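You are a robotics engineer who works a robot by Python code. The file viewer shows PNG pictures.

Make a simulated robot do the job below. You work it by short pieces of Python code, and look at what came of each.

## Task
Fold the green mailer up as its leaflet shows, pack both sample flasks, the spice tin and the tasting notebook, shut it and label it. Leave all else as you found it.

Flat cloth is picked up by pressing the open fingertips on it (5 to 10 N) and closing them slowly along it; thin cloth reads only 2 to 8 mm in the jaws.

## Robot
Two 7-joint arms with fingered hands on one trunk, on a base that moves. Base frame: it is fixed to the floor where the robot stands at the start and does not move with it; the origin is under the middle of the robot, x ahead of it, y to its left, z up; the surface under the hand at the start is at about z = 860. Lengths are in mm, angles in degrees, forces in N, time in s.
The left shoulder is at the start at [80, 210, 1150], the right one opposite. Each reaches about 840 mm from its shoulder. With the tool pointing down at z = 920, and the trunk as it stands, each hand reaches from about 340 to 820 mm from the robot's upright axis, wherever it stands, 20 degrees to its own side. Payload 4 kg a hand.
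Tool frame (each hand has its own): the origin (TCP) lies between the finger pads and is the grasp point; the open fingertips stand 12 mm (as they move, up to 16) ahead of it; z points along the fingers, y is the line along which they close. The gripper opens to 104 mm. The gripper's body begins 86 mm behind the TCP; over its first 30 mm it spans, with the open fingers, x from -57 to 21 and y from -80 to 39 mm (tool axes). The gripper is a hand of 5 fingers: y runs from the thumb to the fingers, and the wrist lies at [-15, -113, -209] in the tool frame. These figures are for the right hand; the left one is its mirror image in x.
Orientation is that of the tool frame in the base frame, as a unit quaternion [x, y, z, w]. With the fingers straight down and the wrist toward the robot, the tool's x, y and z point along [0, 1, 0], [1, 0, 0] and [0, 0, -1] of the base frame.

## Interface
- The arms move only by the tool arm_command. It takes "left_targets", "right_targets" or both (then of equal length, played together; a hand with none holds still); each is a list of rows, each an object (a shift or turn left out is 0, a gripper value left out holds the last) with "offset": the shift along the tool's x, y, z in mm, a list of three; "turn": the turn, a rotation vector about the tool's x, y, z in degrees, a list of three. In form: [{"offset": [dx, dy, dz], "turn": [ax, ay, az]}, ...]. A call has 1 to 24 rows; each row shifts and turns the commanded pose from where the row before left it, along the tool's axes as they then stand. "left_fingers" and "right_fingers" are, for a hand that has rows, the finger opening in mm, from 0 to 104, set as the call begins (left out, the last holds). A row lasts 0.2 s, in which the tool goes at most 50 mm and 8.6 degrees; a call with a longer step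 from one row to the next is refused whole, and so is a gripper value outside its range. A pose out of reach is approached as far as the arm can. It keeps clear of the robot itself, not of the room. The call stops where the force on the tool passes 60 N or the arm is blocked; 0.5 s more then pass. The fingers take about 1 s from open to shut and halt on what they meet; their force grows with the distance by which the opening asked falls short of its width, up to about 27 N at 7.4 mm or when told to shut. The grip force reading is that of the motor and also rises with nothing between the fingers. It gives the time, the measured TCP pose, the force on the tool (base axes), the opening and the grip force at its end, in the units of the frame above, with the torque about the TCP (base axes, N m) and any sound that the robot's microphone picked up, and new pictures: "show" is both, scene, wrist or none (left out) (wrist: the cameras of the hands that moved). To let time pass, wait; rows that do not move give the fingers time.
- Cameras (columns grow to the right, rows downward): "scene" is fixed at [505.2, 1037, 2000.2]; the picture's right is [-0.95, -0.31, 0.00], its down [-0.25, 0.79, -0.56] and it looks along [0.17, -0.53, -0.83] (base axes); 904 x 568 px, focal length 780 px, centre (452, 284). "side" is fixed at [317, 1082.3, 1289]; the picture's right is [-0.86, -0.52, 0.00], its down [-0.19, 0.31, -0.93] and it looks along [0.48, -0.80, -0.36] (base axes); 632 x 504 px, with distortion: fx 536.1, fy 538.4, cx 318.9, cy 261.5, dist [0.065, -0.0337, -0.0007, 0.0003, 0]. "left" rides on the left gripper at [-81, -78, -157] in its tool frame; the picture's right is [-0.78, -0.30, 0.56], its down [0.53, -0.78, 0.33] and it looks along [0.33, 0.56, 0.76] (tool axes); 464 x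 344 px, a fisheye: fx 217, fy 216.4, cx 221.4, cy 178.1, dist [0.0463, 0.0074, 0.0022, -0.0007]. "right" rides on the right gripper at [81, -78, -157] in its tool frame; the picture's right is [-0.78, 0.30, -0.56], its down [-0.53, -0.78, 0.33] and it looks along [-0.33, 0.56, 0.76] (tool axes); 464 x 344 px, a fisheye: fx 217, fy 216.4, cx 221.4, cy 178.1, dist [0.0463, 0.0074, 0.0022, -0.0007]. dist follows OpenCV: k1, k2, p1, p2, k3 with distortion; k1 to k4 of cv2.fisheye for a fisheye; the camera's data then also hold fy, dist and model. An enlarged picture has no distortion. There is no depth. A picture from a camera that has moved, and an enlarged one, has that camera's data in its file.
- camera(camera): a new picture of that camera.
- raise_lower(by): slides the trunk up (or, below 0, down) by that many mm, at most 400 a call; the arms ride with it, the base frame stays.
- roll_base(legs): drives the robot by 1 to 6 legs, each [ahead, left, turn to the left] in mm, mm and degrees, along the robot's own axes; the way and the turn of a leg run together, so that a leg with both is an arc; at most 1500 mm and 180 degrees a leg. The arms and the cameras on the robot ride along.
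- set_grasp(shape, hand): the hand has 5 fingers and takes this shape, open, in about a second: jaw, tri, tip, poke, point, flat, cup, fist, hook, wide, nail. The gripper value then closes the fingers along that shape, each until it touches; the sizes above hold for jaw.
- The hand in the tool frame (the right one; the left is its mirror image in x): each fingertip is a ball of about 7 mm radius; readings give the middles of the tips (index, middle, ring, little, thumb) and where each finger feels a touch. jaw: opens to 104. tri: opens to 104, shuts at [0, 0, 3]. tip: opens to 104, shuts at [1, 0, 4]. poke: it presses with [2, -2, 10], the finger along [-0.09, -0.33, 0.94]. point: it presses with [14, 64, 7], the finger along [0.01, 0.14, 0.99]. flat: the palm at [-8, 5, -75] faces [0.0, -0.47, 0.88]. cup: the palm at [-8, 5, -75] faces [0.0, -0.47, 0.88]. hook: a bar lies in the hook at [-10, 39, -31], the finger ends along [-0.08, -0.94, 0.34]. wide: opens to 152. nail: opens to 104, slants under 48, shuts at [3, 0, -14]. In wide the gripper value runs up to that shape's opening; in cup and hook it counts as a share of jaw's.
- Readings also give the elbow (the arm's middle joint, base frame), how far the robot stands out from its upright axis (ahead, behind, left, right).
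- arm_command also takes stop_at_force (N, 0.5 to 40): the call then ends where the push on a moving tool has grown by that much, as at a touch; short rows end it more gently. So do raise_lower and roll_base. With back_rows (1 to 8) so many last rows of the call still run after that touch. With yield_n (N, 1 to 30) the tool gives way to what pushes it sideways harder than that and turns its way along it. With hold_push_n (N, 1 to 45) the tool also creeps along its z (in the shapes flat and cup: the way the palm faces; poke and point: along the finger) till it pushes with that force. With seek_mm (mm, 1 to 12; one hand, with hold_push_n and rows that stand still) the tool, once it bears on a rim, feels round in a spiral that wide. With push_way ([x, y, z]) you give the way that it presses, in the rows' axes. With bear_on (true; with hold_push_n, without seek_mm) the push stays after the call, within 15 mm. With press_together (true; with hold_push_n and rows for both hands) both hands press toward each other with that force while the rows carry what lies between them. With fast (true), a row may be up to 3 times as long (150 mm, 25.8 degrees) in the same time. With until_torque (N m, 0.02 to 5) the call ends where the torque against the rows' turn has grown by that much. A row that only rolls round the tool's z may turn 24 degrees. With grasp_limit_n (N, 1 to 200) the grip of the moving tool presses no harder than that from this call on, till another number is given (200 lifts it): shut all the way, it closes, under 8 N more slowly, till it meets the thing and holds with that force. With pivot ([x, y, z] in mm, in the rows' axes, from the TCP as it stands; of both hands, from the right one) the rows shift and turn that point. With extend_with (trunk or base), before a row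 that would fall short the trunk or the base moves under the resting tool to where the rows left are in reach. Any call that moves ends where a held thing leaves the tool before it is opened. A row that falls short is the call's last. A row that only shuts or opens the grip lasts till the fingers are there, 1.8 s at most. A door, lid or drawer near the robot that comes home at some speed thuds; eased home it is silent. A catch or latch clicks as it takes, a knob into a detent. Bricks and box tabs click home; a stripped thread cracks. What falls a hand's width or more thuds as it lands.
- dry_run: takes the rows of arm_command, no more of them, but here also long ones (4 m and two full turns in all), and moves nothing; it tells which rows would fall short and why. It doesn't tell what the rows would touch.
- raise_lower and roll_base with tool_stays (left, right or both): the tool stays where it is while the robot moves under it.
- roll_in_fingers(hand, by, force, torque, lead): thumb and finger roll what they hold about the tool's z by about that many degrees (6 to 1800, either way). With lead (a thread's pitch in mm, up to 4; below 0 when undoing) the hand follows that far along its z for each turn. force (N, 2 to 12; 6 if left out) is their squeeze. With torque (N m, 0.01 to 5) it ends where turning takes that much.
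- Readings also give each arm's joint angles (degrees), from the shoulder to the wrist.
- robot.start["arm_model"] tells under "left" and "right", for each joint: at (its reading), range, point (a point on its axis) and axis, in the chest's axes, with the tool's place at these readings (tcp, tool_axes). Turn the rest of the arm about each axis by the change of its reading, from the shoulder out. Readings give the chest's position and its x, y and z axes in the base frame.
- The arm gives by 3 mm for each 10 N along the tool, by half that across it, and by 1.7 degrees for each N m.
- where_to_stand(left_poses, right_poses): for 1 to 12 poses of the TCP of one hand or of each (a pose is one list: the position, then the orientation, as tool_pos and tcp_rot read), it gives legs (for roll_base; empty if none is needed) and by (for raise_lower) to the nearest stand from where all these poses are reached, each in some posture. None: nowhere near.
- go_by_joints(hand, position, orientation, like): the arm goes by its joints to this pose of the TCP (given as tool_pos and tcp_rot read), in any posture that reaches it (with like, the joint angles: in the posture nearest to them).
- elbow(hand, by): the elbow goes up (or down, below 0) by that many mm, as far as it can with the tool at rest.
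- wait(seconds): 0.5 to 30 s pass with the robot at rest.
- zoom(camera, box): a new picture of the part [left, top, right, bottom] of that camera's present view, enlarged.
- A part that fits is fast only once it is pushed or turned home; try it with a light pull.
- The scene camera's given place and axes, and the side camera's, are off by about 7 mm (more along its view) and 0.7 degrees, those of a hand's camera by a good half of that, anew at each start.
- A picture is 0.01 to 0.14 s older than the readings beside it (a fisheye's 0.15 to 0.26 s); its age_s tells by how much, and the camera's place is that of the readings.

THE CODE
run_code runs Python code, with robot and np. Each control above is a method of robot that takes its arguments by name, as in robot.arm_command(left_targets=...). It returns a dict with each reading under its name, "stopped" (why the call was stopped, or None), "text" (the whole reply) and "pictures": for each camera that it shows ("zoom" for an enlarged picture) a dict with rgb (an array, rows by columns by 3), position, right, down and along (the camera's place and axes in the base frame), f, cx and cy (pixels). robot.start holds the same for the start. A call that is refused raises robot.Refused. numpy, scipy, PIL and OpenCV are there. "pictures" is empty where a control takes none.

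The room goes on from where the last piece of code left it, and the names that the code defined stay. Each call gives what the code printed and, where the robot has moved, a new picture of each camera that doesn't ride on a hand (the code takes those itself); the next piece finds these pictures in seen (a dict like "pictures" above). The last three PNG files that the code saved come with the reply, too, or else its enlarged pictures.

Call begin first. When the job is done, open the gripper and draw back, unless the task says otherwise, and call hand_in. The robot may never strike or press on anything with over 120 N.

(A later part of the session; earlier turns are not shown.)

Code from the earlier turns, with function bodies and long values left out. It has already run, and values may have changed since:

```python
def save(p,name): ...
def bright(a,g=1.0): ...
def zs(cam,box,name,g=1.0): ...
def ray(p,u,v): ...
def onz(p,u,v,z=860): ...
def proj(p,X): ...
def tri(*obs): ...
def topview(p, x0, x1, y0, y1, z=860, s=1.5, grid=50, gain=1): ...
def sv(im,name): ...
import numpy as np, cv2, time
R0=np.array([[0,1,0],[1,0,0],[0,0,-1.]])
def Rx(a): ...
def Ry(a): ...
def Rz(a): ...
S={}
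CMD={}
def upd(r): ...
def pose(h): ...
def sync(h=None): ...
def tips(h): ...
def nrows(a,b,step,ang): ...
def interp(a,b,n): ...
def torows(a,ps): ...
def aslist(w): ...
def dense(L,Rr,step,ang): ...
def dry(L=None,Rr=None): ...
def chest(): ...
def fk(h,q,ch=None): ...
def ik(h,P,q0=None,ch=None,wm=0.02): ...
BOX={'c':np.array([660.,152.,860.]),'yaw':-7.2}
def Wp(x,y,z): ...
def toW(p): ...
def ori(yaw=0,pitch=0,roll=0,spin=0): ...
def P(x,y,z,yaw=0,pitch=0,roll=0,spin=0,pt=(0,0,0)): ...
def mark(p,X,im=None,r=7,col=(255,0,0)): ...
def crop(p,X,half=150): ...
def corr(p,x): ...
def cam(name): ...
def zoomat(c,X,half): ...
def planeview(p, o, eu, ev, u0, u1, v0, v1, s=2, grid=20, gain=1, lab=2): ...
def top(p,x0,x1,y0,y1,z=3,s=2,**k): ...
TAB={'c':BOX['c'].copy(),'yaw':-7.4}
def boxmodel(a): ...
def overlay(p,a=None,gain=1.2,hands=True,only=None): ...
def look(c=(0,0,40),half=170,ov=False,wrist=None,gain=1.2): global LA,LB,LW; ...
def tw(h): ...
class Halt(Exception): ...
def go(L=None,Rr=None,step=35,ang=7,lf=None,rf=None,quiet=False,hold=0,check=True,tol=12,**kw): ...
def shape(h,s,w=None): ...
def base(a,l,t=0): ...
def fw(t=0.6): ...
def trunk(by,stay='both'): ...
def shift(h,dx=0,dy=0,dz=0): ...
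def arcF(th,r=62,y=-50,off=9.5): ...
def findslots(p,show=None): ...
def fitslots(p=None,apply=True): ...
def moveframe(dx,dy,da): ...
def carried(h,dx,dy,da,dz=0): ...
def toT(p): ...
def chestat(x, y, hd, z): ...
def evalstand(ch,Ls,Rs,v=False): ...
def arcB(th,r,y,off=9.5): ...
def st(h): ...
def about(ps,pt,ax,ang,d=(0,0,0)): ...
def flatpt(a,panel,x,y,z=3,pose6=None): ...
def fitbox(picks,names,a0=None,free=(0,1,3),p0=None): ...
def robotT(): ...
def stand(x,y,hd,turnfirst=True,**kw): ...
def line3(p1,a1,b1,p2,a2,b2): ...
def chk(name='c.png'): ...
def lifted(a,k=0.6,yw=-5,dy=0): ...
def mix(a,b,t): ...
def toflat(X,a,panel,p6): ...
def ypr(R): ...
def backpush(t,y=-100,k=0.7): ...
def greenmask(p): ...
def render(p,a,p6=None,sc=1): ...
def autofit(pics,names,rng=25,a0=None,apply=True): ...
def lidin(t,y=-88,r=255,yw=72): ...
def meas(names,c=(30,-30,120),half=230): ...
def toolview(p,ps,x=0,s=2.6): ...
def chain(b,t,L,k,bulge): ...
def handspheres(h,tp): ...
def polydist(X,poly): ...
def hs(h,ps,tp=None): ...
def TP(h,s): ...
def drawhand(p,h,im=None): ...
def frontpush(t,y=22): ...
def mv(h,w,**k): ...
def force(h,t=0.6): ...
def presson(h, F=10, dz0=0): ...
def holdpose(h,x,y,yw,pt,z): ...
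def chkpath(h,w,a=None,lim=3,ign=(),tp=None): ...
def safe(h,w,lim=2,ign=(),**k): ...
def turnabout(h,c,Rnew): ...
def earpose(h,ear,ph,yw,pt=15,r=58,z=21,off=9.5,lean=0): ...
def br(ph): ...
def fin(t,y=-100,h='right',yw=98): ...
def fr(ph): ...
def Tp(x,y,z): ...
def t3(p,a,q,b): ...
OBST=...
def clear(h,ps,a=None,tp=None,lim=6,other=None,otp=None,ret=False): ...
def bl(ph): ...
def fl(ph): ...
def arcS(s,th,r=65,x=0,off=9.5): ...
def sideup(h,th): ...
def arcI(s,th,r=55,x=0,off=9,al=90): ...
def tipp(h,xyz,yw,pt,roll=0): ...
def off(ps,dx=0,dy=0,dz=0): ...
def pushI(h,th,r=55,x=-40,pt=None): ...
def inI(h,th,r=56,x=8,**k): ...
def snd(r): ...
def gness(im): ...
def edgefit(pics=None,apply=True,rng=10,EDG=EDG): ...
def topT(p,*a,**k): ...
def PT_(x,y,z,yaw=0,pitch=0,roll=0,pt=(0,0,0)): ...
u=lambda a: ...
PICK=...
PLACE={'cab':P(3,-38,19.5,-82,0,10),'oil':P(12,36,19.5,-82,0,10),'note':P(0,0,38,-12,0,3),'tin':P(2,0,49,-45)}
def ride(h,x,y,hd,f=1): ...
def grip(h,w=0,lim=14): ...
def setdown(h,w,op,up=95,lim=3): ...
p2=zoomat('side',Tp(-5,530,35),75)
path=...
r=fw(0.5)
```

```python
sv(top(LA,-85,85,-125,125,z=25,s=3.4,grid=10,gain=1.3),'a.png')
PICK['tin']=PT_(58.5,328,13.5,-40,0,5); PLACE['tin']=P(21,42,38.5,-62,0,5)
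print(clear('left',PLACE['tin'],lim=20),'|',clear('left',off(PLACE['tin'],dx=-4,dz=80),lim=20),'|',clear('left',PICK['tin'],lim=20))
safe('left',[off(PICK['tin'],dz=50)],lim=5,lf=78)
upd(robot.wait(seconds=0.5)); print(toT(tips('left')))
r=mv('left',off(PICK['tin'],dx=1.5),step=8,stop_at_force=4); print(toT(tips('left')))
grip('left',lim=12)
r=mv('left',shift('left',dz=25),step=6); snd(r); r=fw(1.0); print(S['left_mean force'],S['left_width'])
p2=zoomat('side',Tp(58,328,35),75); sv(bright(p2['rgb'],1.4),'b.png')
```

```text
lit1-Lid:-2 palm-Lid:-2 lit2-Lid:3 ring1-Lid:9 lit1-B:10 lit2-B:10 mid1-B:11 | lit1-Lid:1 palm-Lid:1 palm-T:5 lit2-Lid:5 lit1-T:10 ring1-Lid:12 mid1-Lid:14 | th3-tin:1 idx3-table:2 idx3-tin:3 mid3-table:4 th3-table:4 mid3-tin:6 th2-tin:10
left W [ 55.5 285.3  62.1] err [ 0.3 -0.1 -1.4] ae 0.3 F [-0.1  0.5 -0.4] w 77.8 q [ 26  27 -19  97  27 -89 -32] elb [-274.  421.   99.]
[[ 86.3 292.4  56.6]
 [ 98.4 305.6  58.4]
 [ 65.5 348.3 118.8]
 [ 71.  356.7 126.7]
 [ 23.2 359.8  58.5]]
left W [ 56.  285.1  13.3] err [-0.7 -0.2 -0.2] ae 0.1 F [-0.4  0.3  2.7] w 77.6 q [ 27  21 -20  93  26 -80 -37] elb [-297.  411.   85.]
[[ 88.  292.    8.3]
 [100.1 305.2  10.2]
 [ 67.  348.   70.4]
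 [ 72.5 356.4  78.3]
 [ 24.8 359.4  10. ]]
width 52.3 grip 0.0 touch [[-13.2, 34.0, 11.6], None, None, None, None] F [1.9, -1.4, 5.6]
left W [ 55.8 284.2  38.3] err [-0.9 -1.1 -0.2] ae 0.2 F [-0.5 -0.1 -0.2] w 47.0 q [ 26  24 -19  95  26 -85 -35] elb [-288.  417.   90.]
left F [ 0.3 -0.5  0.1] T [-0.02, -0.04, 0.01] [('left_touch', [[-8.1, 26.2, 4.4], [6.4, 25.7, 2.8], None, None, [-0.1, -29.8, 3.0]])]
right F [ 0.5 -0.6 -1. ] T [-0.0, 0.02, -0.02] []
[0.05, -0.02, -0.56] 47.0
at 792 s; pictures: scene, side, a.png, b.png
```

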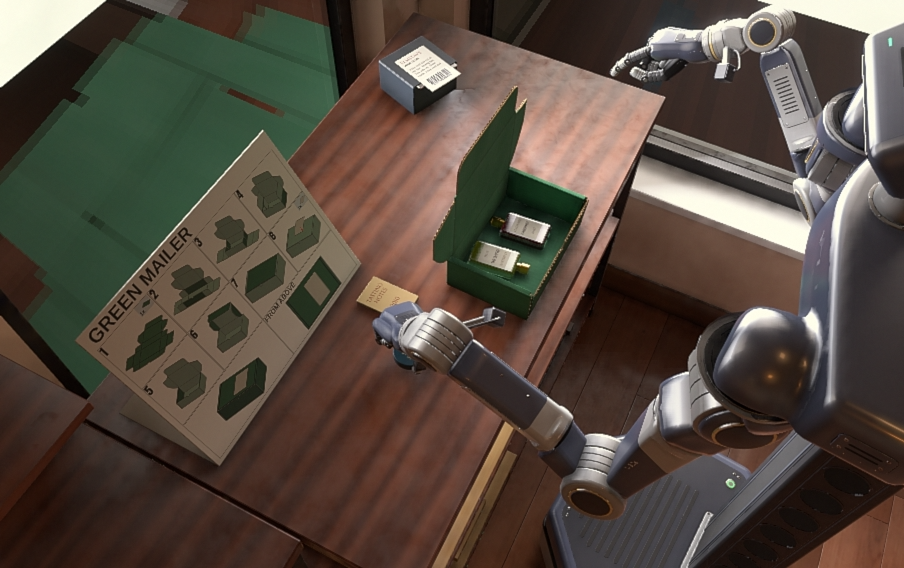

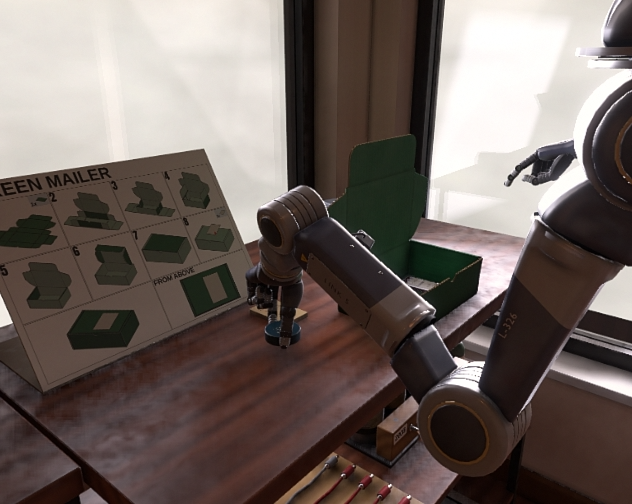

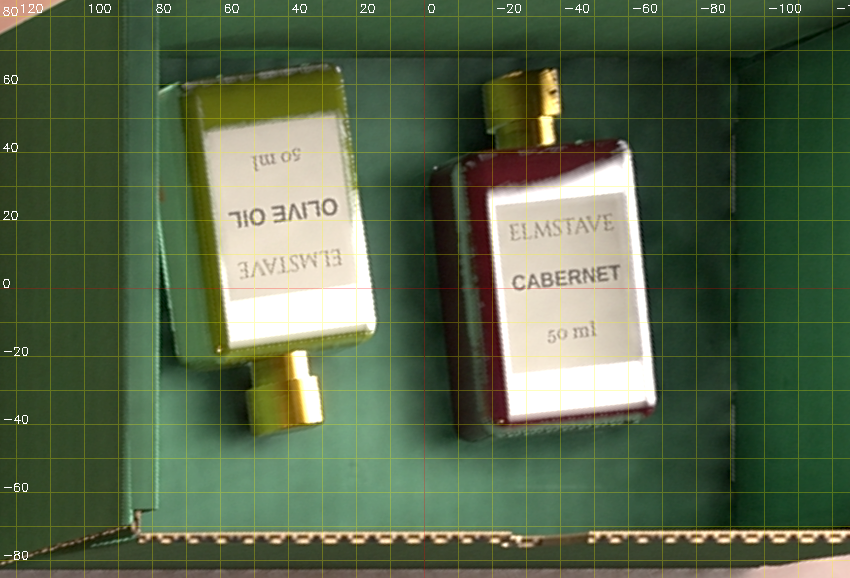

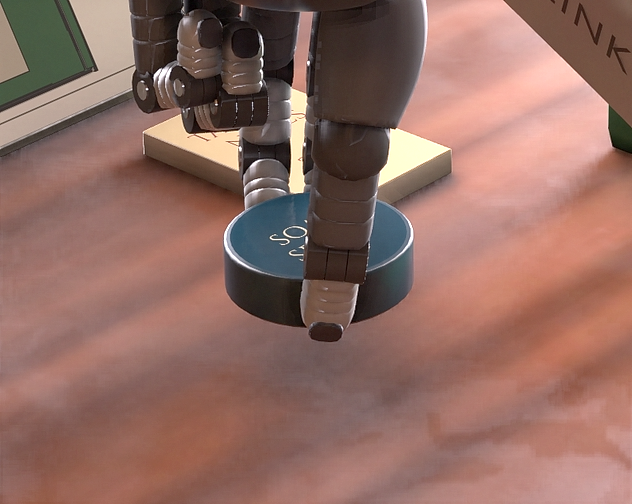

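```python
OBST.pop('tin')
for x,yw in((15,-82),(15,-75),(12,-75),(15,-88)):
    w=P(x,41,38.5,yw,0,5); print(x,yw,clear('left',w,lim=20),'|',clear('left',off(w,dx=-4,dz=80),lim=20))
PLACE['tin']=P(14,41,38,-80,0,5)
path=[off(PICK['tin'],dx=-25,dz=90),P(-25,180,122,-68,0,5),P(-5,70,118,-80,0,5),off(PLACE['tin'],dx=-4,dz=70)]
safe('left',path,lim=5,step=22,ang=6); r=fw(0.5); print(S['left_width'])
look((0,30,60),130)
```

```text
15 -82 palm-Lid:6 lit1-Lid:8 lit2-Lid:13 lit1-B:17 lit2-B:18 | palm-Lid:9 lit1-Lid:11 palm-T:12 lit2-Lid:15 lit1-T:17
15 -75 palm-Lid:5 lit1-Lid:6 lit2-Lid:11 lit1-B:16 lit2-B:16 | palm-Lid:8 lit1-Lid:9 palm-T:11 lit2-Lid:14 lit1-T:15
12 -75 palm-Lid:8 lit1-Lid:9 lit2-Lid:14 lit1-B:18 lit2-B:19 | palm-Lid:10 lit1-Lid:12 palm-T:13 lit2-Lid:17 lit1-T:17
15 -88 palm-Lid:7 lit1-Lid:11 lit2-Lid:14 j6-Dl:16 lit1-B:19 lit2-B:19 th1-Il:19 | palm-Lid:10 palm-T:13 lit1-Lid:13 lit2-Lid:17 lit1-T:18
left W [ 10.3  39.3 105.5] err [ 0.3 -1.7 -2.5] ae 0.4 F [ 0.  -0.6  0. ] w 46.5 q [  2  42 -29  86  43 -90 -37] elb [-195.  367.  137.]
left F [-0.6  0.9 -0.3] T [-0.0, 0.02, -0.03] [('left_touch', [[-7.9, 25.9, 4.3], [7.0, 25.2, 4.2], None, None, [-1.3, -29.4, 3.6]])]
right F [-0.2 -0.  -0.6] T [-0.02, -0.01, 0.02] []
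46.5
at 797 s; pictures: scene, side, a.png, b.png
```

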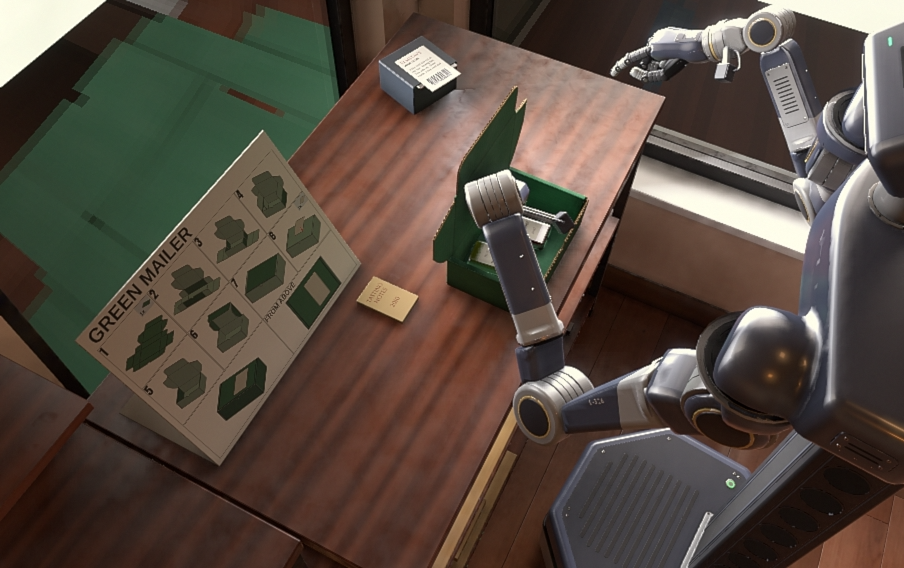

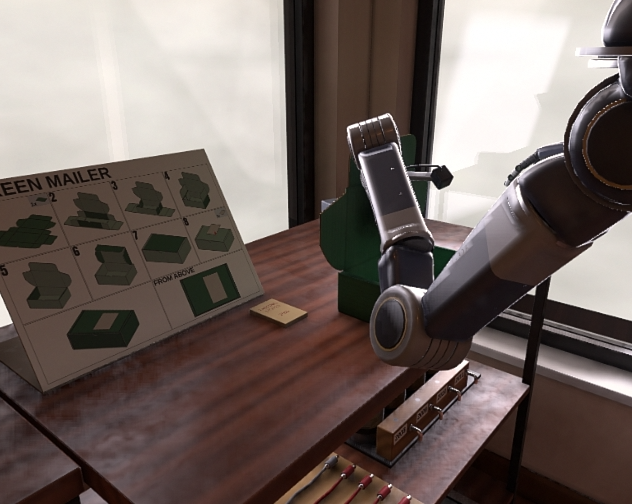

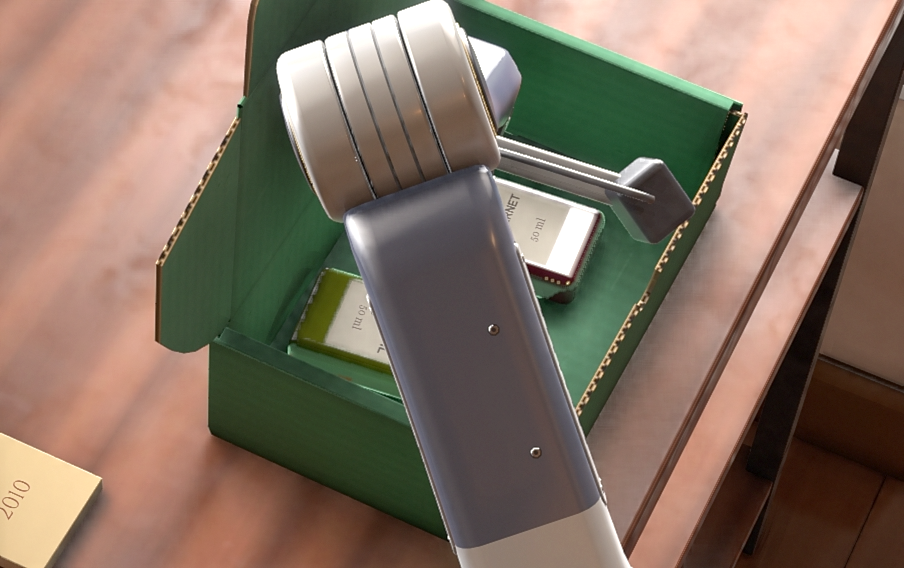

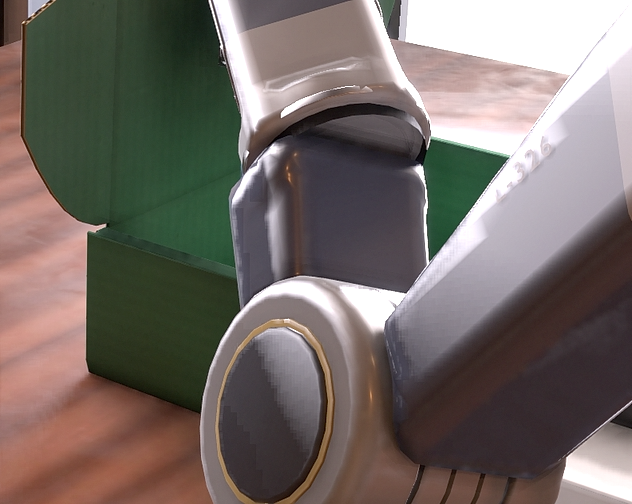

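```python
setdown('left',off(PLACE['tin'],dz=2,dy=1),62,up=80)
PICK['note']=PT_(147.5,238,14.5,-92.2,0,0)
path=[P(-15,110,125,-80,0,5),P(-20,240,125,-80,0,5),P(40,300,110,-82,0,3),PT_(140,285,80,-90,0,0),off(PICK['note'],dz=35)]
print(chkpath('left',path,lim=8)); print(dry(path+[PICK['note']],None))
look((0,30,40),130)
```

```text
down [13.7 40.7 36.5] [ 0.   0.  -0.3] [-0.3  0.2  2.7]
left F [ 0.3 -0.   0.3] T [0.02, -0.05, 0.02] []
right F [ 0.2 -1.3 -0.1] T [-0.01, 0.02, -0.02] []
left W [  9.2  40.6 116.2] err [-0.8 -1.4 -0.8] ae 0.1 F [0.  0.3 0.3] w 62.8 q [  2  44 -30  87  44 -92 -36] elb [-190.  368.  144.]
[]
every row is in reach
left fingertips at the last pose, as now bent (base frame): [[806.0, 340.0, 869.0], [823.0, 338.0, 869.0], [847.0, 379.0, 928.0], [858.0, 378.0, 935.0], [827.0, 416.0, 870.0]]
at 813 s; pictures: scene, side, a.png, b.png
```

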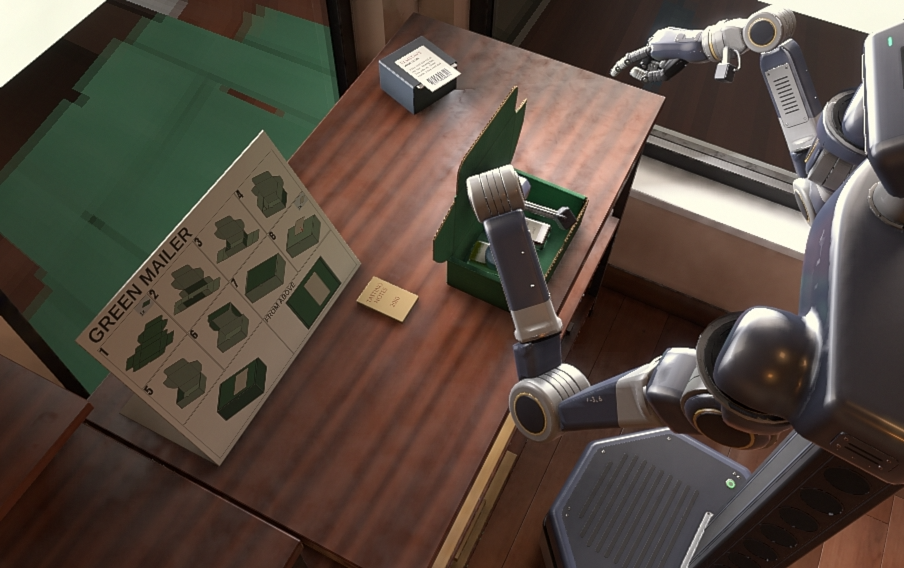

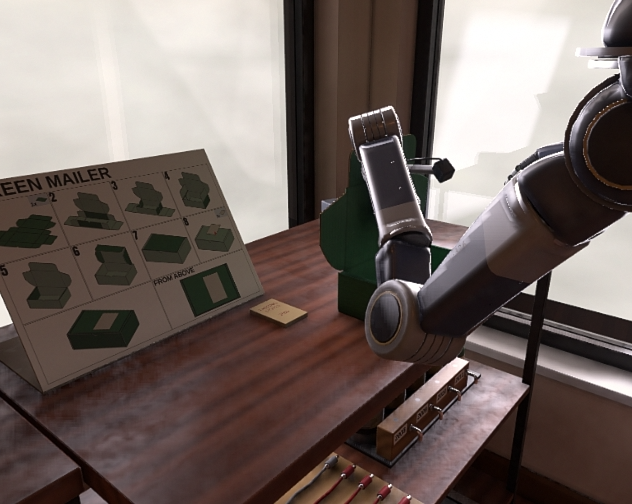

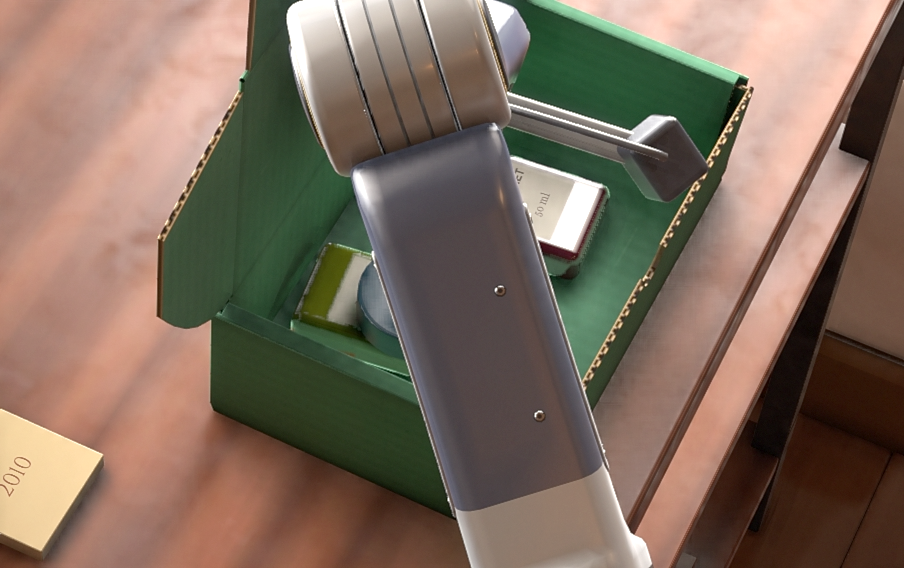

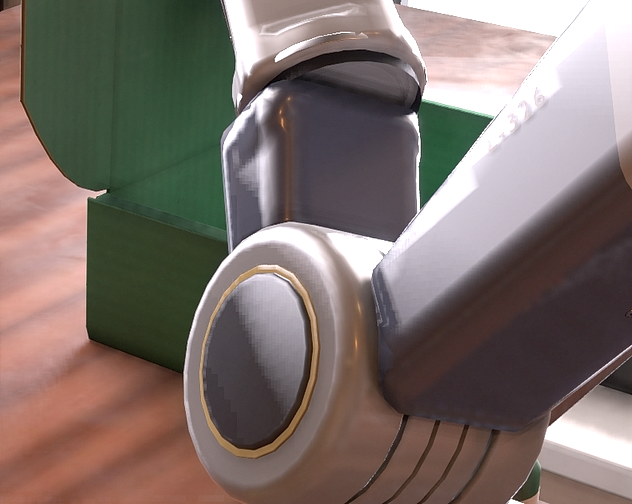

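```python
PICK['note']=PT_(147.5,238,14.5,-92.2,0,1)
safe('left',path[:-1]+[off(PICK['note'],dz=25)],lim=6,lf=70); upd(robot.wait(seconds=0.5)); print(toT(tips('left')))
e=CMD['left'][0]-pose('left')[0]; e[2]=0
mv('left',(PICK['note'][0]+e+[0,0,2],PICK['note'][1]),step=6,stop_at_force=3); 
for i in range(4):
    r=upd(robot.wait(seconds=0.6)); print(S['left_mean force'],r.get('left_touch'),toT(tips('left'))[[0,1,4]].tolist())
    if r.get('left_touch') or S['left_mean force'][2]>0.8: break
    mv('left',shift('left',dz=-1.2),step=2,quiet=True,check=False)
p2=zoomat('side',Tp(147,238,25),70); sv(bright(p2['rgb'],1.4),'b.png')
p=zoomat('left',Tp(147,238,10),70); sv(bright(p['rgb'],1.2),'a.png')
```

```text
left W [149.3 199.9  37.5] err [ 0.3 -0.3 -2. ] ae 0.3 F [-0.4  0.2  0.3] w 70.8 q [ 14  62 -31  35  63 -86 -82] elb [-130.  413.  216.]
[[137.7 196.4  33.2]
 [155.2 195.1  33.3]
 [172.8 243.9  92.1]
 [183.6 244.  100.2]
 [149.6 280.5  34.6]]
left W [146.4 199.2  16.3] err [-1.7 -1.3 -0.2] ae 0.2 F [ 0.6 -0.5  0.1] w 70.8 q [ 14  60 -31  34  63 -84 -84] elb [-133.  414.  210.]
[0.1, -0.04, -0.05] None [[134.1792320748569, 195.95028861805713, 12.405915393715645], [151.74336027531908, 194.6622708402644, 12.45501490308493], [146.15886524408526, 280.04717190317757, 13.759654977069886]]
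[0.03, 0.12, -0.09] None [[134.10217031775855, 196.55320678654124, 10.324298158080978], [151.6663207990568, 195.2653411360772, 10.369241863598063], [146.08075452222667, 280.64738515527637, 11.845049598597143]]
[-0.14, -0.01, 0.36] None [[135.15011773063765, 196.18580095416615, 9.949349619860868], [152.71432307526334, 194.89793777510616, 9.959301697113801], [147.1317101405914, 280.28011483219944, 11.438583216228835]]
[0.12, 0.2, 1.28] [[-13.7, 45.0, 12.0], [6.9, 42.0, 11.6], None, None, None] [[135.1451441179245, 196.2774184471113, 8.705915393715713], [152.70927231838664, 194.98940066931863, 8.755014903084998], [147.12477728715285, 280.3743017322318, 10.059654977069954]]
at 823 s; pictures: scene, side, b.png, a.png
```

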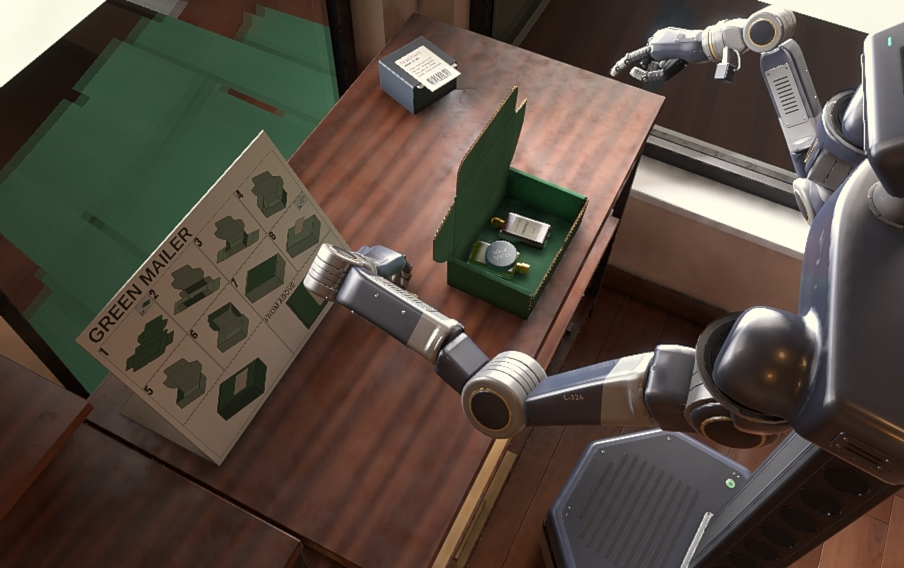

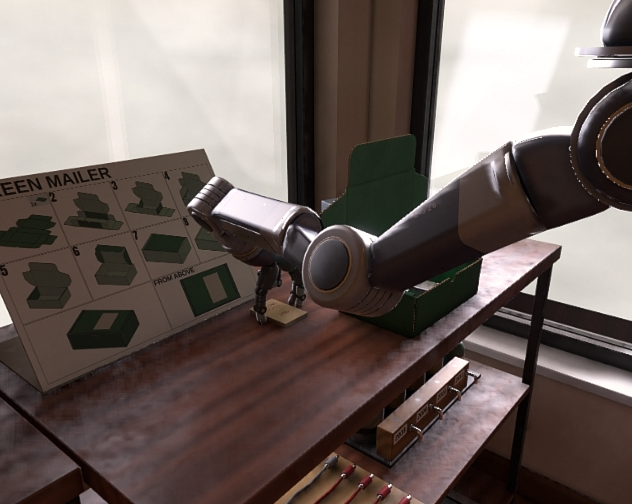

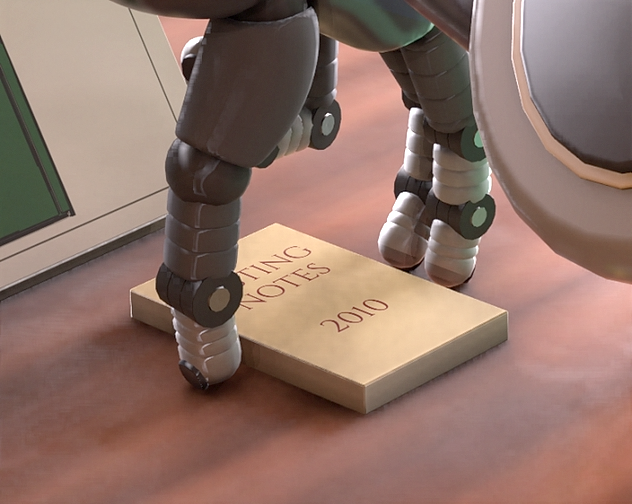

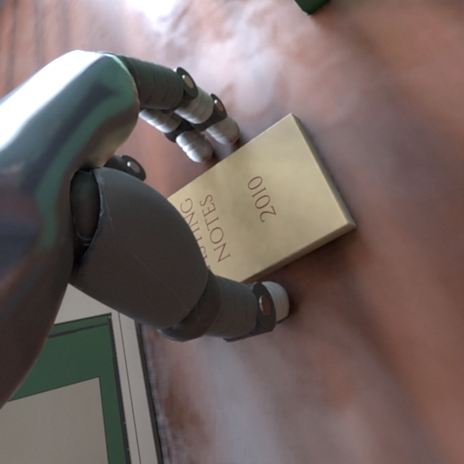

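```python
c=tips('left')[:2].mean(0); R=CMD['left'][1]
mv('left',turnabout('left',c,Rz(TAB['yaw']-92.2)@Ry(-1.6)@Rx(1)@R0),step=2,quiet=True,check=False)
r=upd(robot.wait(seconds=0.6)); print(S['left_mean force'],r.get('left_touch'),toT(tips('left'))[[0,1,4]])
grip('left',lim=10); r=fw(0.8); print(S['left_width'],S['left_grasp_force'],toT(tips('left'))[[0,1,4]])
r=mv('left',shift('left',dz=5),step=2.5,quiet=True); r=fw(0.6); print(S['left_width'],S['left_grasp_force'])
r=mv('left',shift('left',dz=12),step=4,quiet=True); snd(r); r=fw(0.8); print(S['left_mean force'],S['left_width'])
p2=zoomat('side',Tp(147,238,30),70); sv(bright(p2['rgb'],1.4),'b.png')
```

```text
[-0.2, -0.39, 4.48] [None, None, None, None, [-4.0, -49.6, 11.3]] [[134.8 194.5   9.6]
 [152.4 193.2   9.7]
 [147.1 279.2   8.9]]
width 52.6 grip 9.5 touch [[-8.9, 23.6, 4.2], [7.9, 23.3, 3.9], None, None, [-2.0, -38.8, 7.2]] F [-1.2, 1.5, 5.5]
left F [-1.3  1.6  5.9] T [0.31, 0.07, 0.07] [('left_touch', [[-9.4, 23.9, 3.6], [8.4, 24.2, 4.3], None, None, [-1.7, -39.0, 6.8]])]
right F [-0.2  0.6 -0.7] T [-0.03, 0.02, 0.01] []
52.6 9.9 [[136.5 209.8   7.8]
 [153.6 210.3   8.8]
 [147.3 278.3   8. ]]
left F [-0.4 -0.3 -1.4] T [0.02, 0.0, -0.01] [('left_touch', [[-8.9, 23.7, 4.2], [9.1, 24.1, 3.2], None, None, [1.3, -33.6, 3.0]])]
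right F [0.1 0.1 0.3] T [0.02, 0.01, 0.0] []
51.6 9.8
left F [-0.3  0.2 -0.7] T [0.0, 0.0, -0.01] [('left_touch', [[-9.0, 23.6, 3.3], [9.2, 23.9, 3.6], None, None, [0.4, -34.0, 3.2]])]
right F [0.2 0.7 0.3] T [0.06, -0.02, 0.01] []
[0.2, 0.28, -0.37] 51.4
at 831 s; pictures: scene, side, b.png
```

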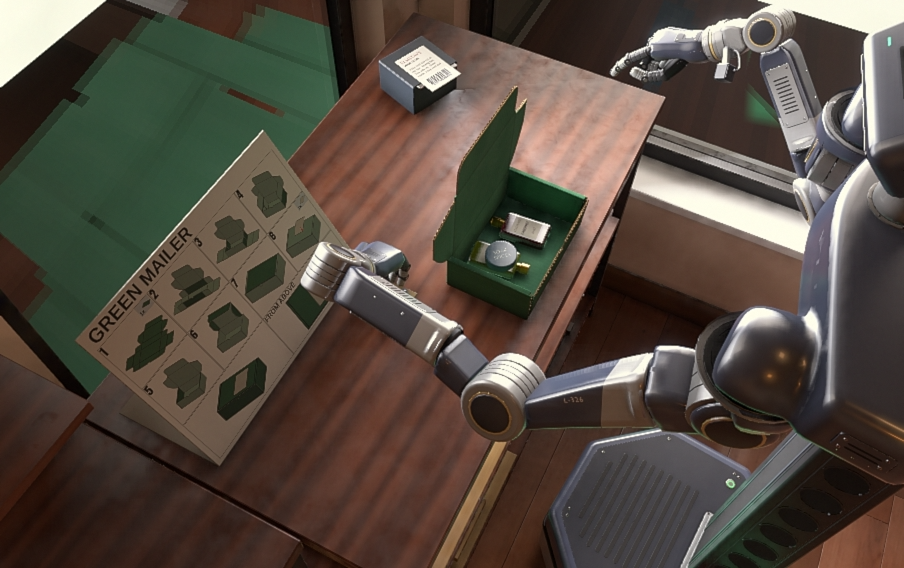

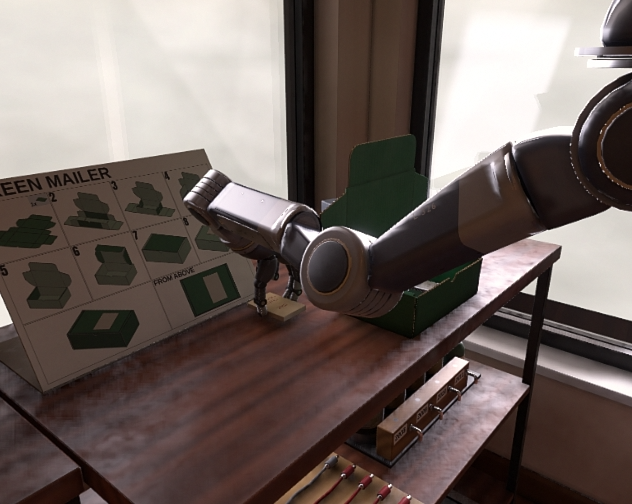

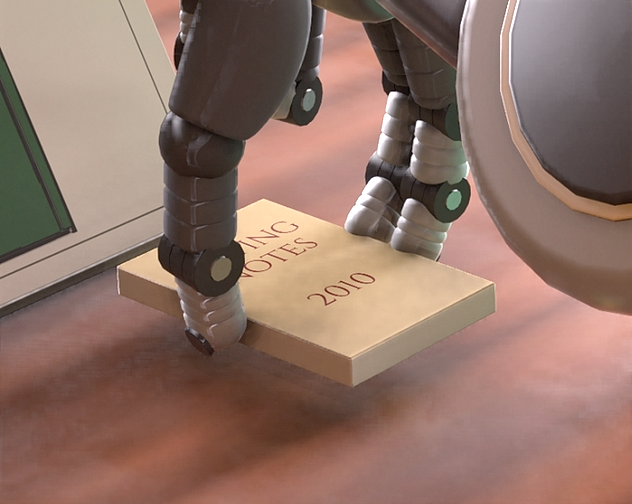

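```python
OBST.pop('note')
for x,yw in((2,-82),(2,-75),(2,-70),(0,-72)):
    w=P(x,-45,37.5,yw,1.6,1); print(x,yw,clear('left',w,lim=20),'|',clear('left',off(w,dx=-4,dz=80),lim=20))
PLACE['note']=P(2,-44.5,37.5,-72,1.6,1)
path=[PT_(140,280,45,-90,1.6,1),P(50,290,70,-82,1.6,1),P(-25,250,100,-72,1.6,1),P(-25,170,115,-68,1.6,1),P(-15,30,115,-70,1.6,1),off(PLACE['note'],dx=-4,dz=65)]
safe('left',path,lim=5,step=18,ang=5); r=fw(0.5); print(S['left_width'])
look((0,-30,60),130)
```

```text
2 -82 mid1-Ir:8 j6-T:8 mid2-Ir:8 idx1-Ir:11 idx2-Ir:11 j6-Lid:12 mid1-Br:12 | j6-T:14 palm-Lid:16 lit1-Lid:18 palm-T:19
2 -75 mid1-Ir:10 mid2-Ir:10 idx1-Ir:11 idx2-Ir:11 palm-Lid:12 mid1-Br:14 lit1-Lid:14 | palm-Lid:15 lit1-Lid:17 palm-T:19
2 -70 idx1-Ir:11 idx2-Ir:11 mid1-Ir:12 palm-Lid:12 mid2-Ir:12 lit1-Lid:13 mid1-Br:16 | palm-Lid:15 lit1-Lid:16 palm-T:19
0 -72 idx1-Ir:11 mid1-Ir:11 idx2-Ir:11 mid2-Ir:12 palm-Lid:14 mid1-Br:15 mid2-Br:15 | palm-Lid:17 lit1-Lid:18
STOPPED: stopped in row 6 (left hand): the held thing left the tool; the commanded pose is now the measured one
left W [125.  249.9  47.5] err [0. 0. 0.] ae 0.0 F [-0.1 -0.3 -0.3] w 22.6 q [ 23  55 -29  49  62 -92 -79] elb [-162.  449.  188.]
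Traceback (most recent call last):
  File "code139", line 6, in <module>
    safe('left',path,lim=5,step=18,ang=5); r=fw(0.5); print(S['left_width'])
    ~~~~^^^^^^^^^^^^^^^^^^^^^^^^^^^^^^^^^
  File "code72", line 12, in safe
    return mv(h,w,**k)
  File "code67", line 3, in mv
    def mv(h,w,**k): return go(w,None,**k) if h=='left' else go(None,w,**k)
                            ~~^^^^^^^^^^^^
  File "code14", line 24, in go
    raise Halt(r['text'])
Halt: time_s: 832.1
left_tool_pos: [807.5, 430.4, 907.0]
left_tcp_rot: [0.998, -0.058, 0.008, 0.012]
left_wrist_force: [-0.2, -0.3, -0.3]
left_torque: [0.01, -0.03, 0.05]
left_width: 22.6
left_grasp_force: 0.0
left_shape: tri
left_fingertips: [[-8.7, 16.9, 3.6], [8.0, 16.8, 3.5], [25.1, -7.1, -55.7], [36.4, -8.3, -63.1], [-0.2, -20.2, 3.0]]
left_joint angles: [23.2, 55.2, -29.0, 49.1, 61.7, -92.1, -79.1]
left_elbow: [542.2, 626.1, 1048.0]
right_tool_pos: [493.2, -124.6, 1012.8]
right_tcp_rot: [0.751, 0.648, 0.085, 0.096]
right_wrist_force: [-0.4, 0.1, -0.5]
right_torque: [-0.03, 0.03, -0.01]
right_width: 96.0
right_grasp_force: 0.1
right_shape: point
right_fingertips: [[14.2, 61.6, -0.2], [-9.7, -7.5, -56.7], [-24.8, -9.7, -63.3], [-37.1, -8.7, -66.8], [17.2, 31.6, -26.9]]
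right_joint angles: [88.4, 37.5, -47.2, 107.5, 59.2, -82.4, -23.4]
right_elbow: [146.5, 16.6, 988.1]
left joints allow a turn about the tool's z of: [40.0, -210.0]
trunk travel left (down, up): [-607.0, 233.0]
robot x, y, heading: [182.0, 404.0, -15.2]
stands out: [660.0, 270.0, 374.0, 510.0]
chest position: [183.8, 400.5, 1231.6]
chest axes: [[0.9644, -0.2643, -0.0033], [0.2643, 0.9644, 0.001], [0.003, -0.0018, 1.0]]
stopped in row 6 (left hand): the held thing left the tool; the commanded pose is now the measured one
at 832 s; pictures: scene, side
```

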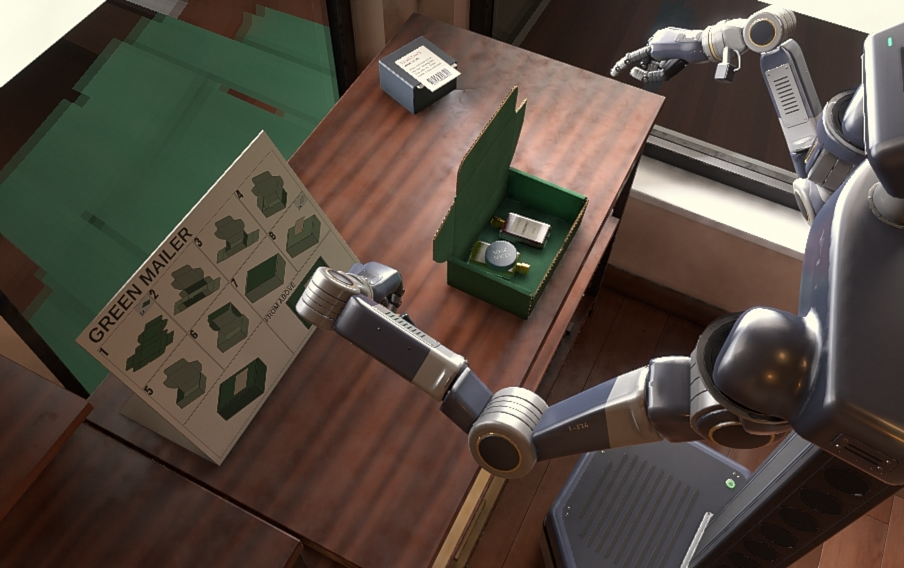

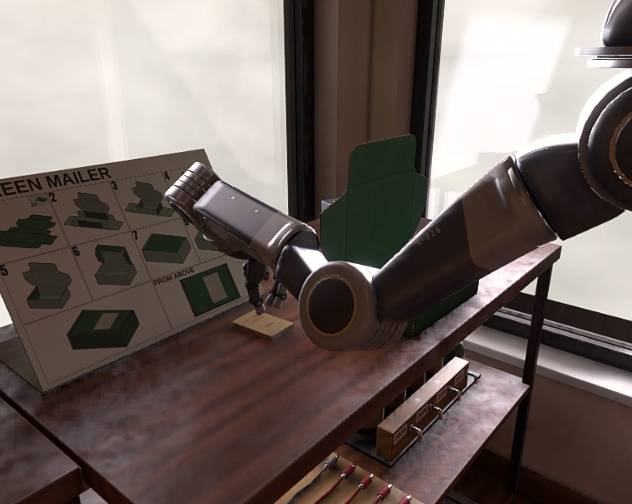

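```python
mv('left',shift('left',dx=-60,dy=90,dz=60),lf=72)
p3=zoomat('scene',Tp(130,285,10),90); sv(topT(p3,60,210,220,360,z=10.3,s=4,grid=10,gain=1.0),'a.png')
p4=zoomat('side',Tp(130,285,10),90); sv(bright(p4['rgb'],1.2),'b.png')
p5=zoomat('scene',Tp(-110,270,0),90); sv(topT(p5,-170,-60,200,380,z=0,s=4,grid=10,gain=1.4),'c.png')
Ls=[PT_(110,285,14,-90),PT_(0,285,14,-90),PT_(-138,285,9,-90),PT_(-138,285,110,-85),P(-22,-44,37,-80),P(-25,-44,110,-80)]
for x,y,hd,z in[(-490,182,-8,1232),(-490,182,-8,1330),(-540,150,-8,1232),(-540,150,-8,1300),(-560,120,-8,1270)]:
    print(x,y,hd,z,evalstand(chestat(x,y,hd,z),Ls,[]))
evalstand(chestat(-490,182,-8,1310),Ls,[],True)
```

```text
left W [ 61.4 339.6 108.6] err [-3.6 -0.3  1.1] ae 0.2 F [-0.5  0.3 -0.4] w 72.6 q [  39   53  -29   67   66 -108  -76] elb [-190.  504.  175.]
-490 182 -8 1232 (np.float64(0.002506632613719451), np.float64(25.446284470848965))
-490 182 -8 1330 (np.float64(0.005978112147675782), np.float64(20.245862874504226))
-540 150 -8 1232 (np.float64(0.00535329342728133), np.float64(19.821888415051667))
-540 150 -8 1300 (np.float64(2.086980619526621), np.float64(4.440892098500626e-16))
-560 120 -8 1270 (np.float64(9.194457908190245), np.float64(4.440892098500626e-16))
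left e 0.0 mg 34 [ 26.  54. -53.  36.  79. -75. -88.] elbow T [-164.8  466.   265.8] elbow chest [ 282.5  326.5 -184.7]
left e 0.0 mg 36 [ 49.  37. -65.  72.  69. -79. -75.] elbow T [-265.4  505.6  206.6] elbow chest [ 177.4  351.7 -243.9]
left e 0.0 mg 21 [  86.   42. -112.  101.   71.  -65.  -64.] elbow T [-360.7  582.   232.2] elbow chest [  72.4  414.1 -218.3]
left e 0.0 mg 27 [  80.   60. -106.  116.   81.  -61.  -43.] elbow T [-320.4  634.1  308.4] elbow chest [ 105.   471.3 -142.1]
left e 0.0 mg 60 [  5.  46. -67.  66.  58. -55. -28.] elbow T [-172.1  385.4  238.4] elbow chest [ 286.5  245.6 -212.1]
left e 0.0 mg 51 [  7.  52. -66.  75.  59. -64. -21.] elbow T [-151.6  390.3  261.2] elbow chest [ 306.1  253.3 -189.3]
at 834 s; pictures: scene, side, a.png, b.png, c.png
```

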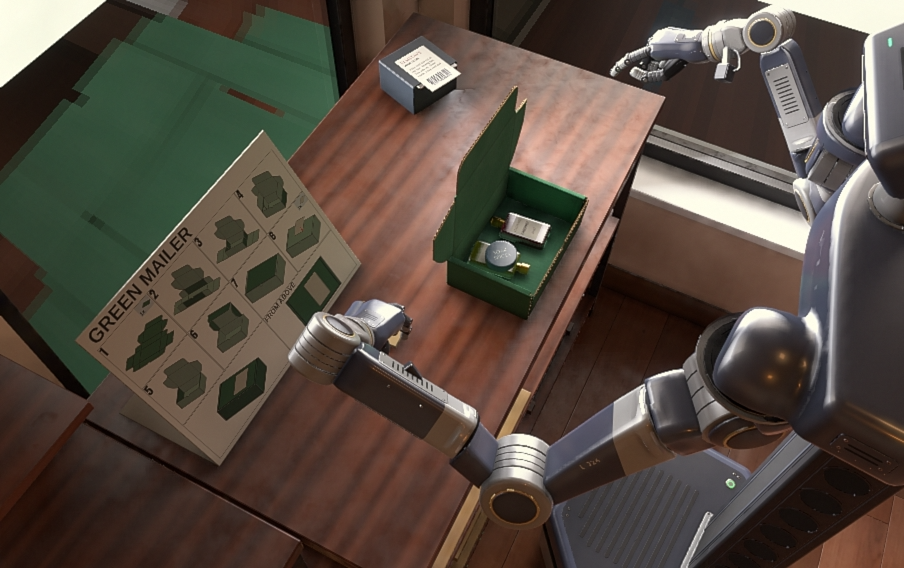

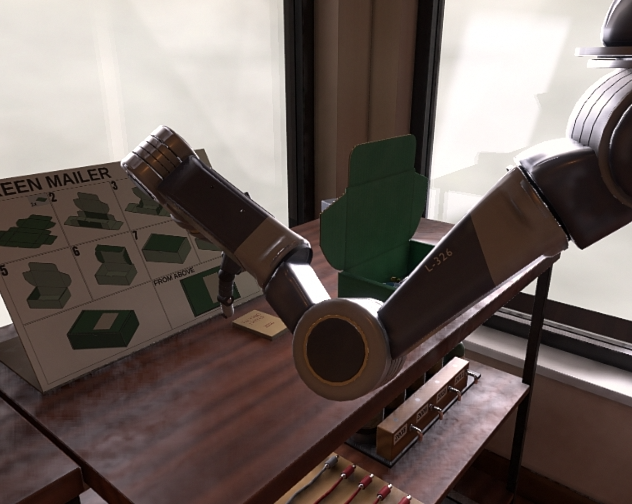

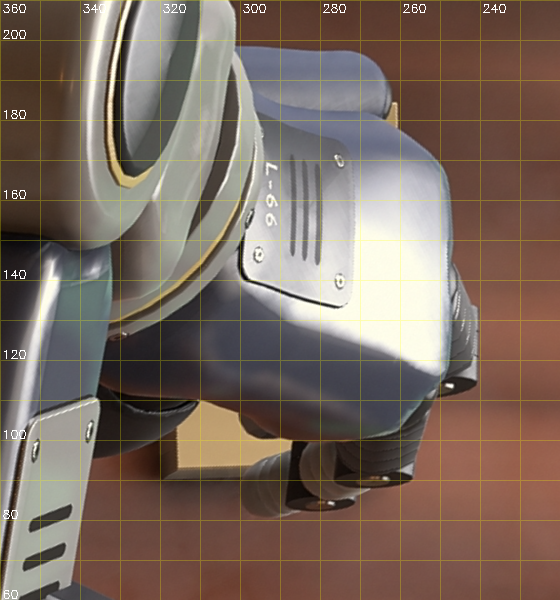

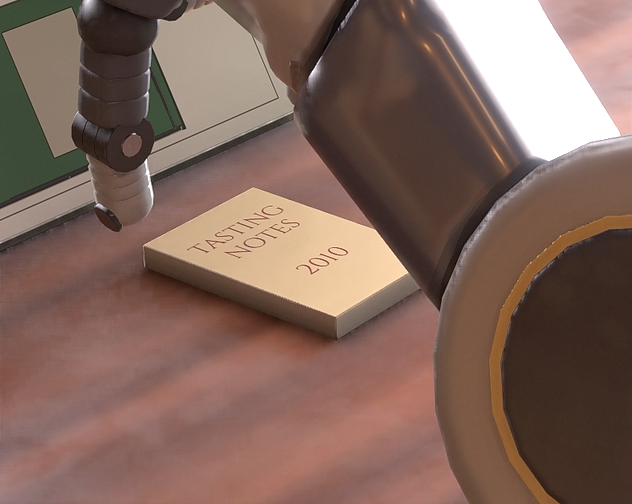

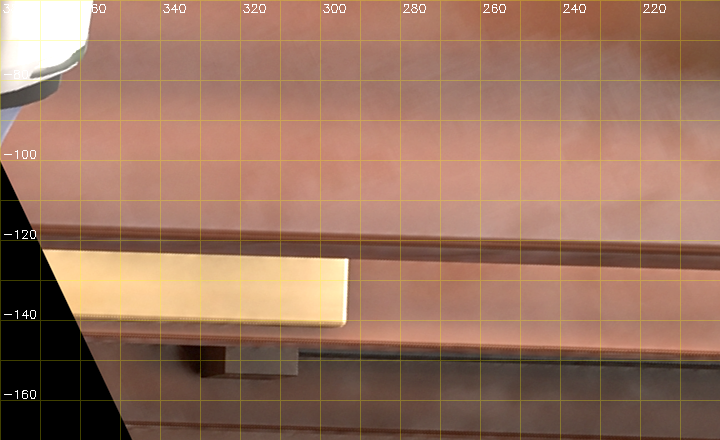

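```python
cs=[toT(onz(p4,u_,v_,859.5+10.3)) for u_,v_ in((143,245),(251,187),(337,317))]; print(cs)
nc=np.array([139,288.3]); ny=np.degrees(np.arctan2(*(cs[0]-cs[2])[[1,0]])); print(nc,ny,(cs[1]+cs[2])/2)
g=nc-25*u(ny)
G=PT_(g[0],g[1]-3,15.5,-90+ny,1.0,1)
safe('left',[off(G,dz=30)],lim=6); upd(robot.wait(seconds=0.5))
e=CMD['left'][0]-pose('left')[0]; e[2]=0
mv('left',(G[0]+e+[0,0,1.5],G[1]),step=6,stop_at_force=3)
for i in range(4):
    r=upd(robot.wait(seconds=0.6)); print(S['left_mean force'],r.get('left_touch'),toT(tips('left'))[[0,1,4]].round(1).tolist())
    if r.get('left_touch') or S['left_mean force'][2]>0.8: break
    mv('left',shift('left',dz=-1.2),step=2,quiet=True,check=False)
p2=zoomat('side',Tp(130,288,25),70); sv(bright(p2['rgb'],1.4),'b.png')
```

```text
[array([182.3, 318. ,  10.3]), array([184.8, 260.8,  10.3]), array([ 91.9, 315. ,  10.3])]
[139.  288.3] 1.9043461388641383 [138.3 287.9  10.3]
left W [110.4 241.5  45.9] err [-2.6 -3.3  0.4] ae 0.3 F [0.1 0.  0.5] w 72.7 q [ 24  52 -31  55  61 -92 -75] elb [-169.  452.  179.]
left W [113.8 248.5  17.4] err [-1.7  0.4  0.4] ae 0.3 F [-0.3 -1.  -0.3] w 72.7 q [ 24  51 -30  51  61 -89 -80] elb [-174.  452.  172.]
[-0.15, 0.0, 0.15] None [[107.5, 244.5, 14.3], [125.7, 245.2, 13.8], [113.0, 331.7, 13.8]]
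[0.14, 0.45, -0.13] None [[108.2, 245.0, 12.5], [126.4, 245.7, 12.0], [113.7, 332.2, 12.0]]
[-0.06, -0.18, 0.06] None [[109.5, 244.4, 12.0], [127.7, 245.0, 11.5], [115.0, 331.6, 11.5]]
[-0.22, -0.16, -0.04] None [[108.9, 244.9, 11.9], [127.1, 245.5, 11.4], [114.3, 332.1, 11.4]]
at 842 s; pictures: scene, side, b.png
```

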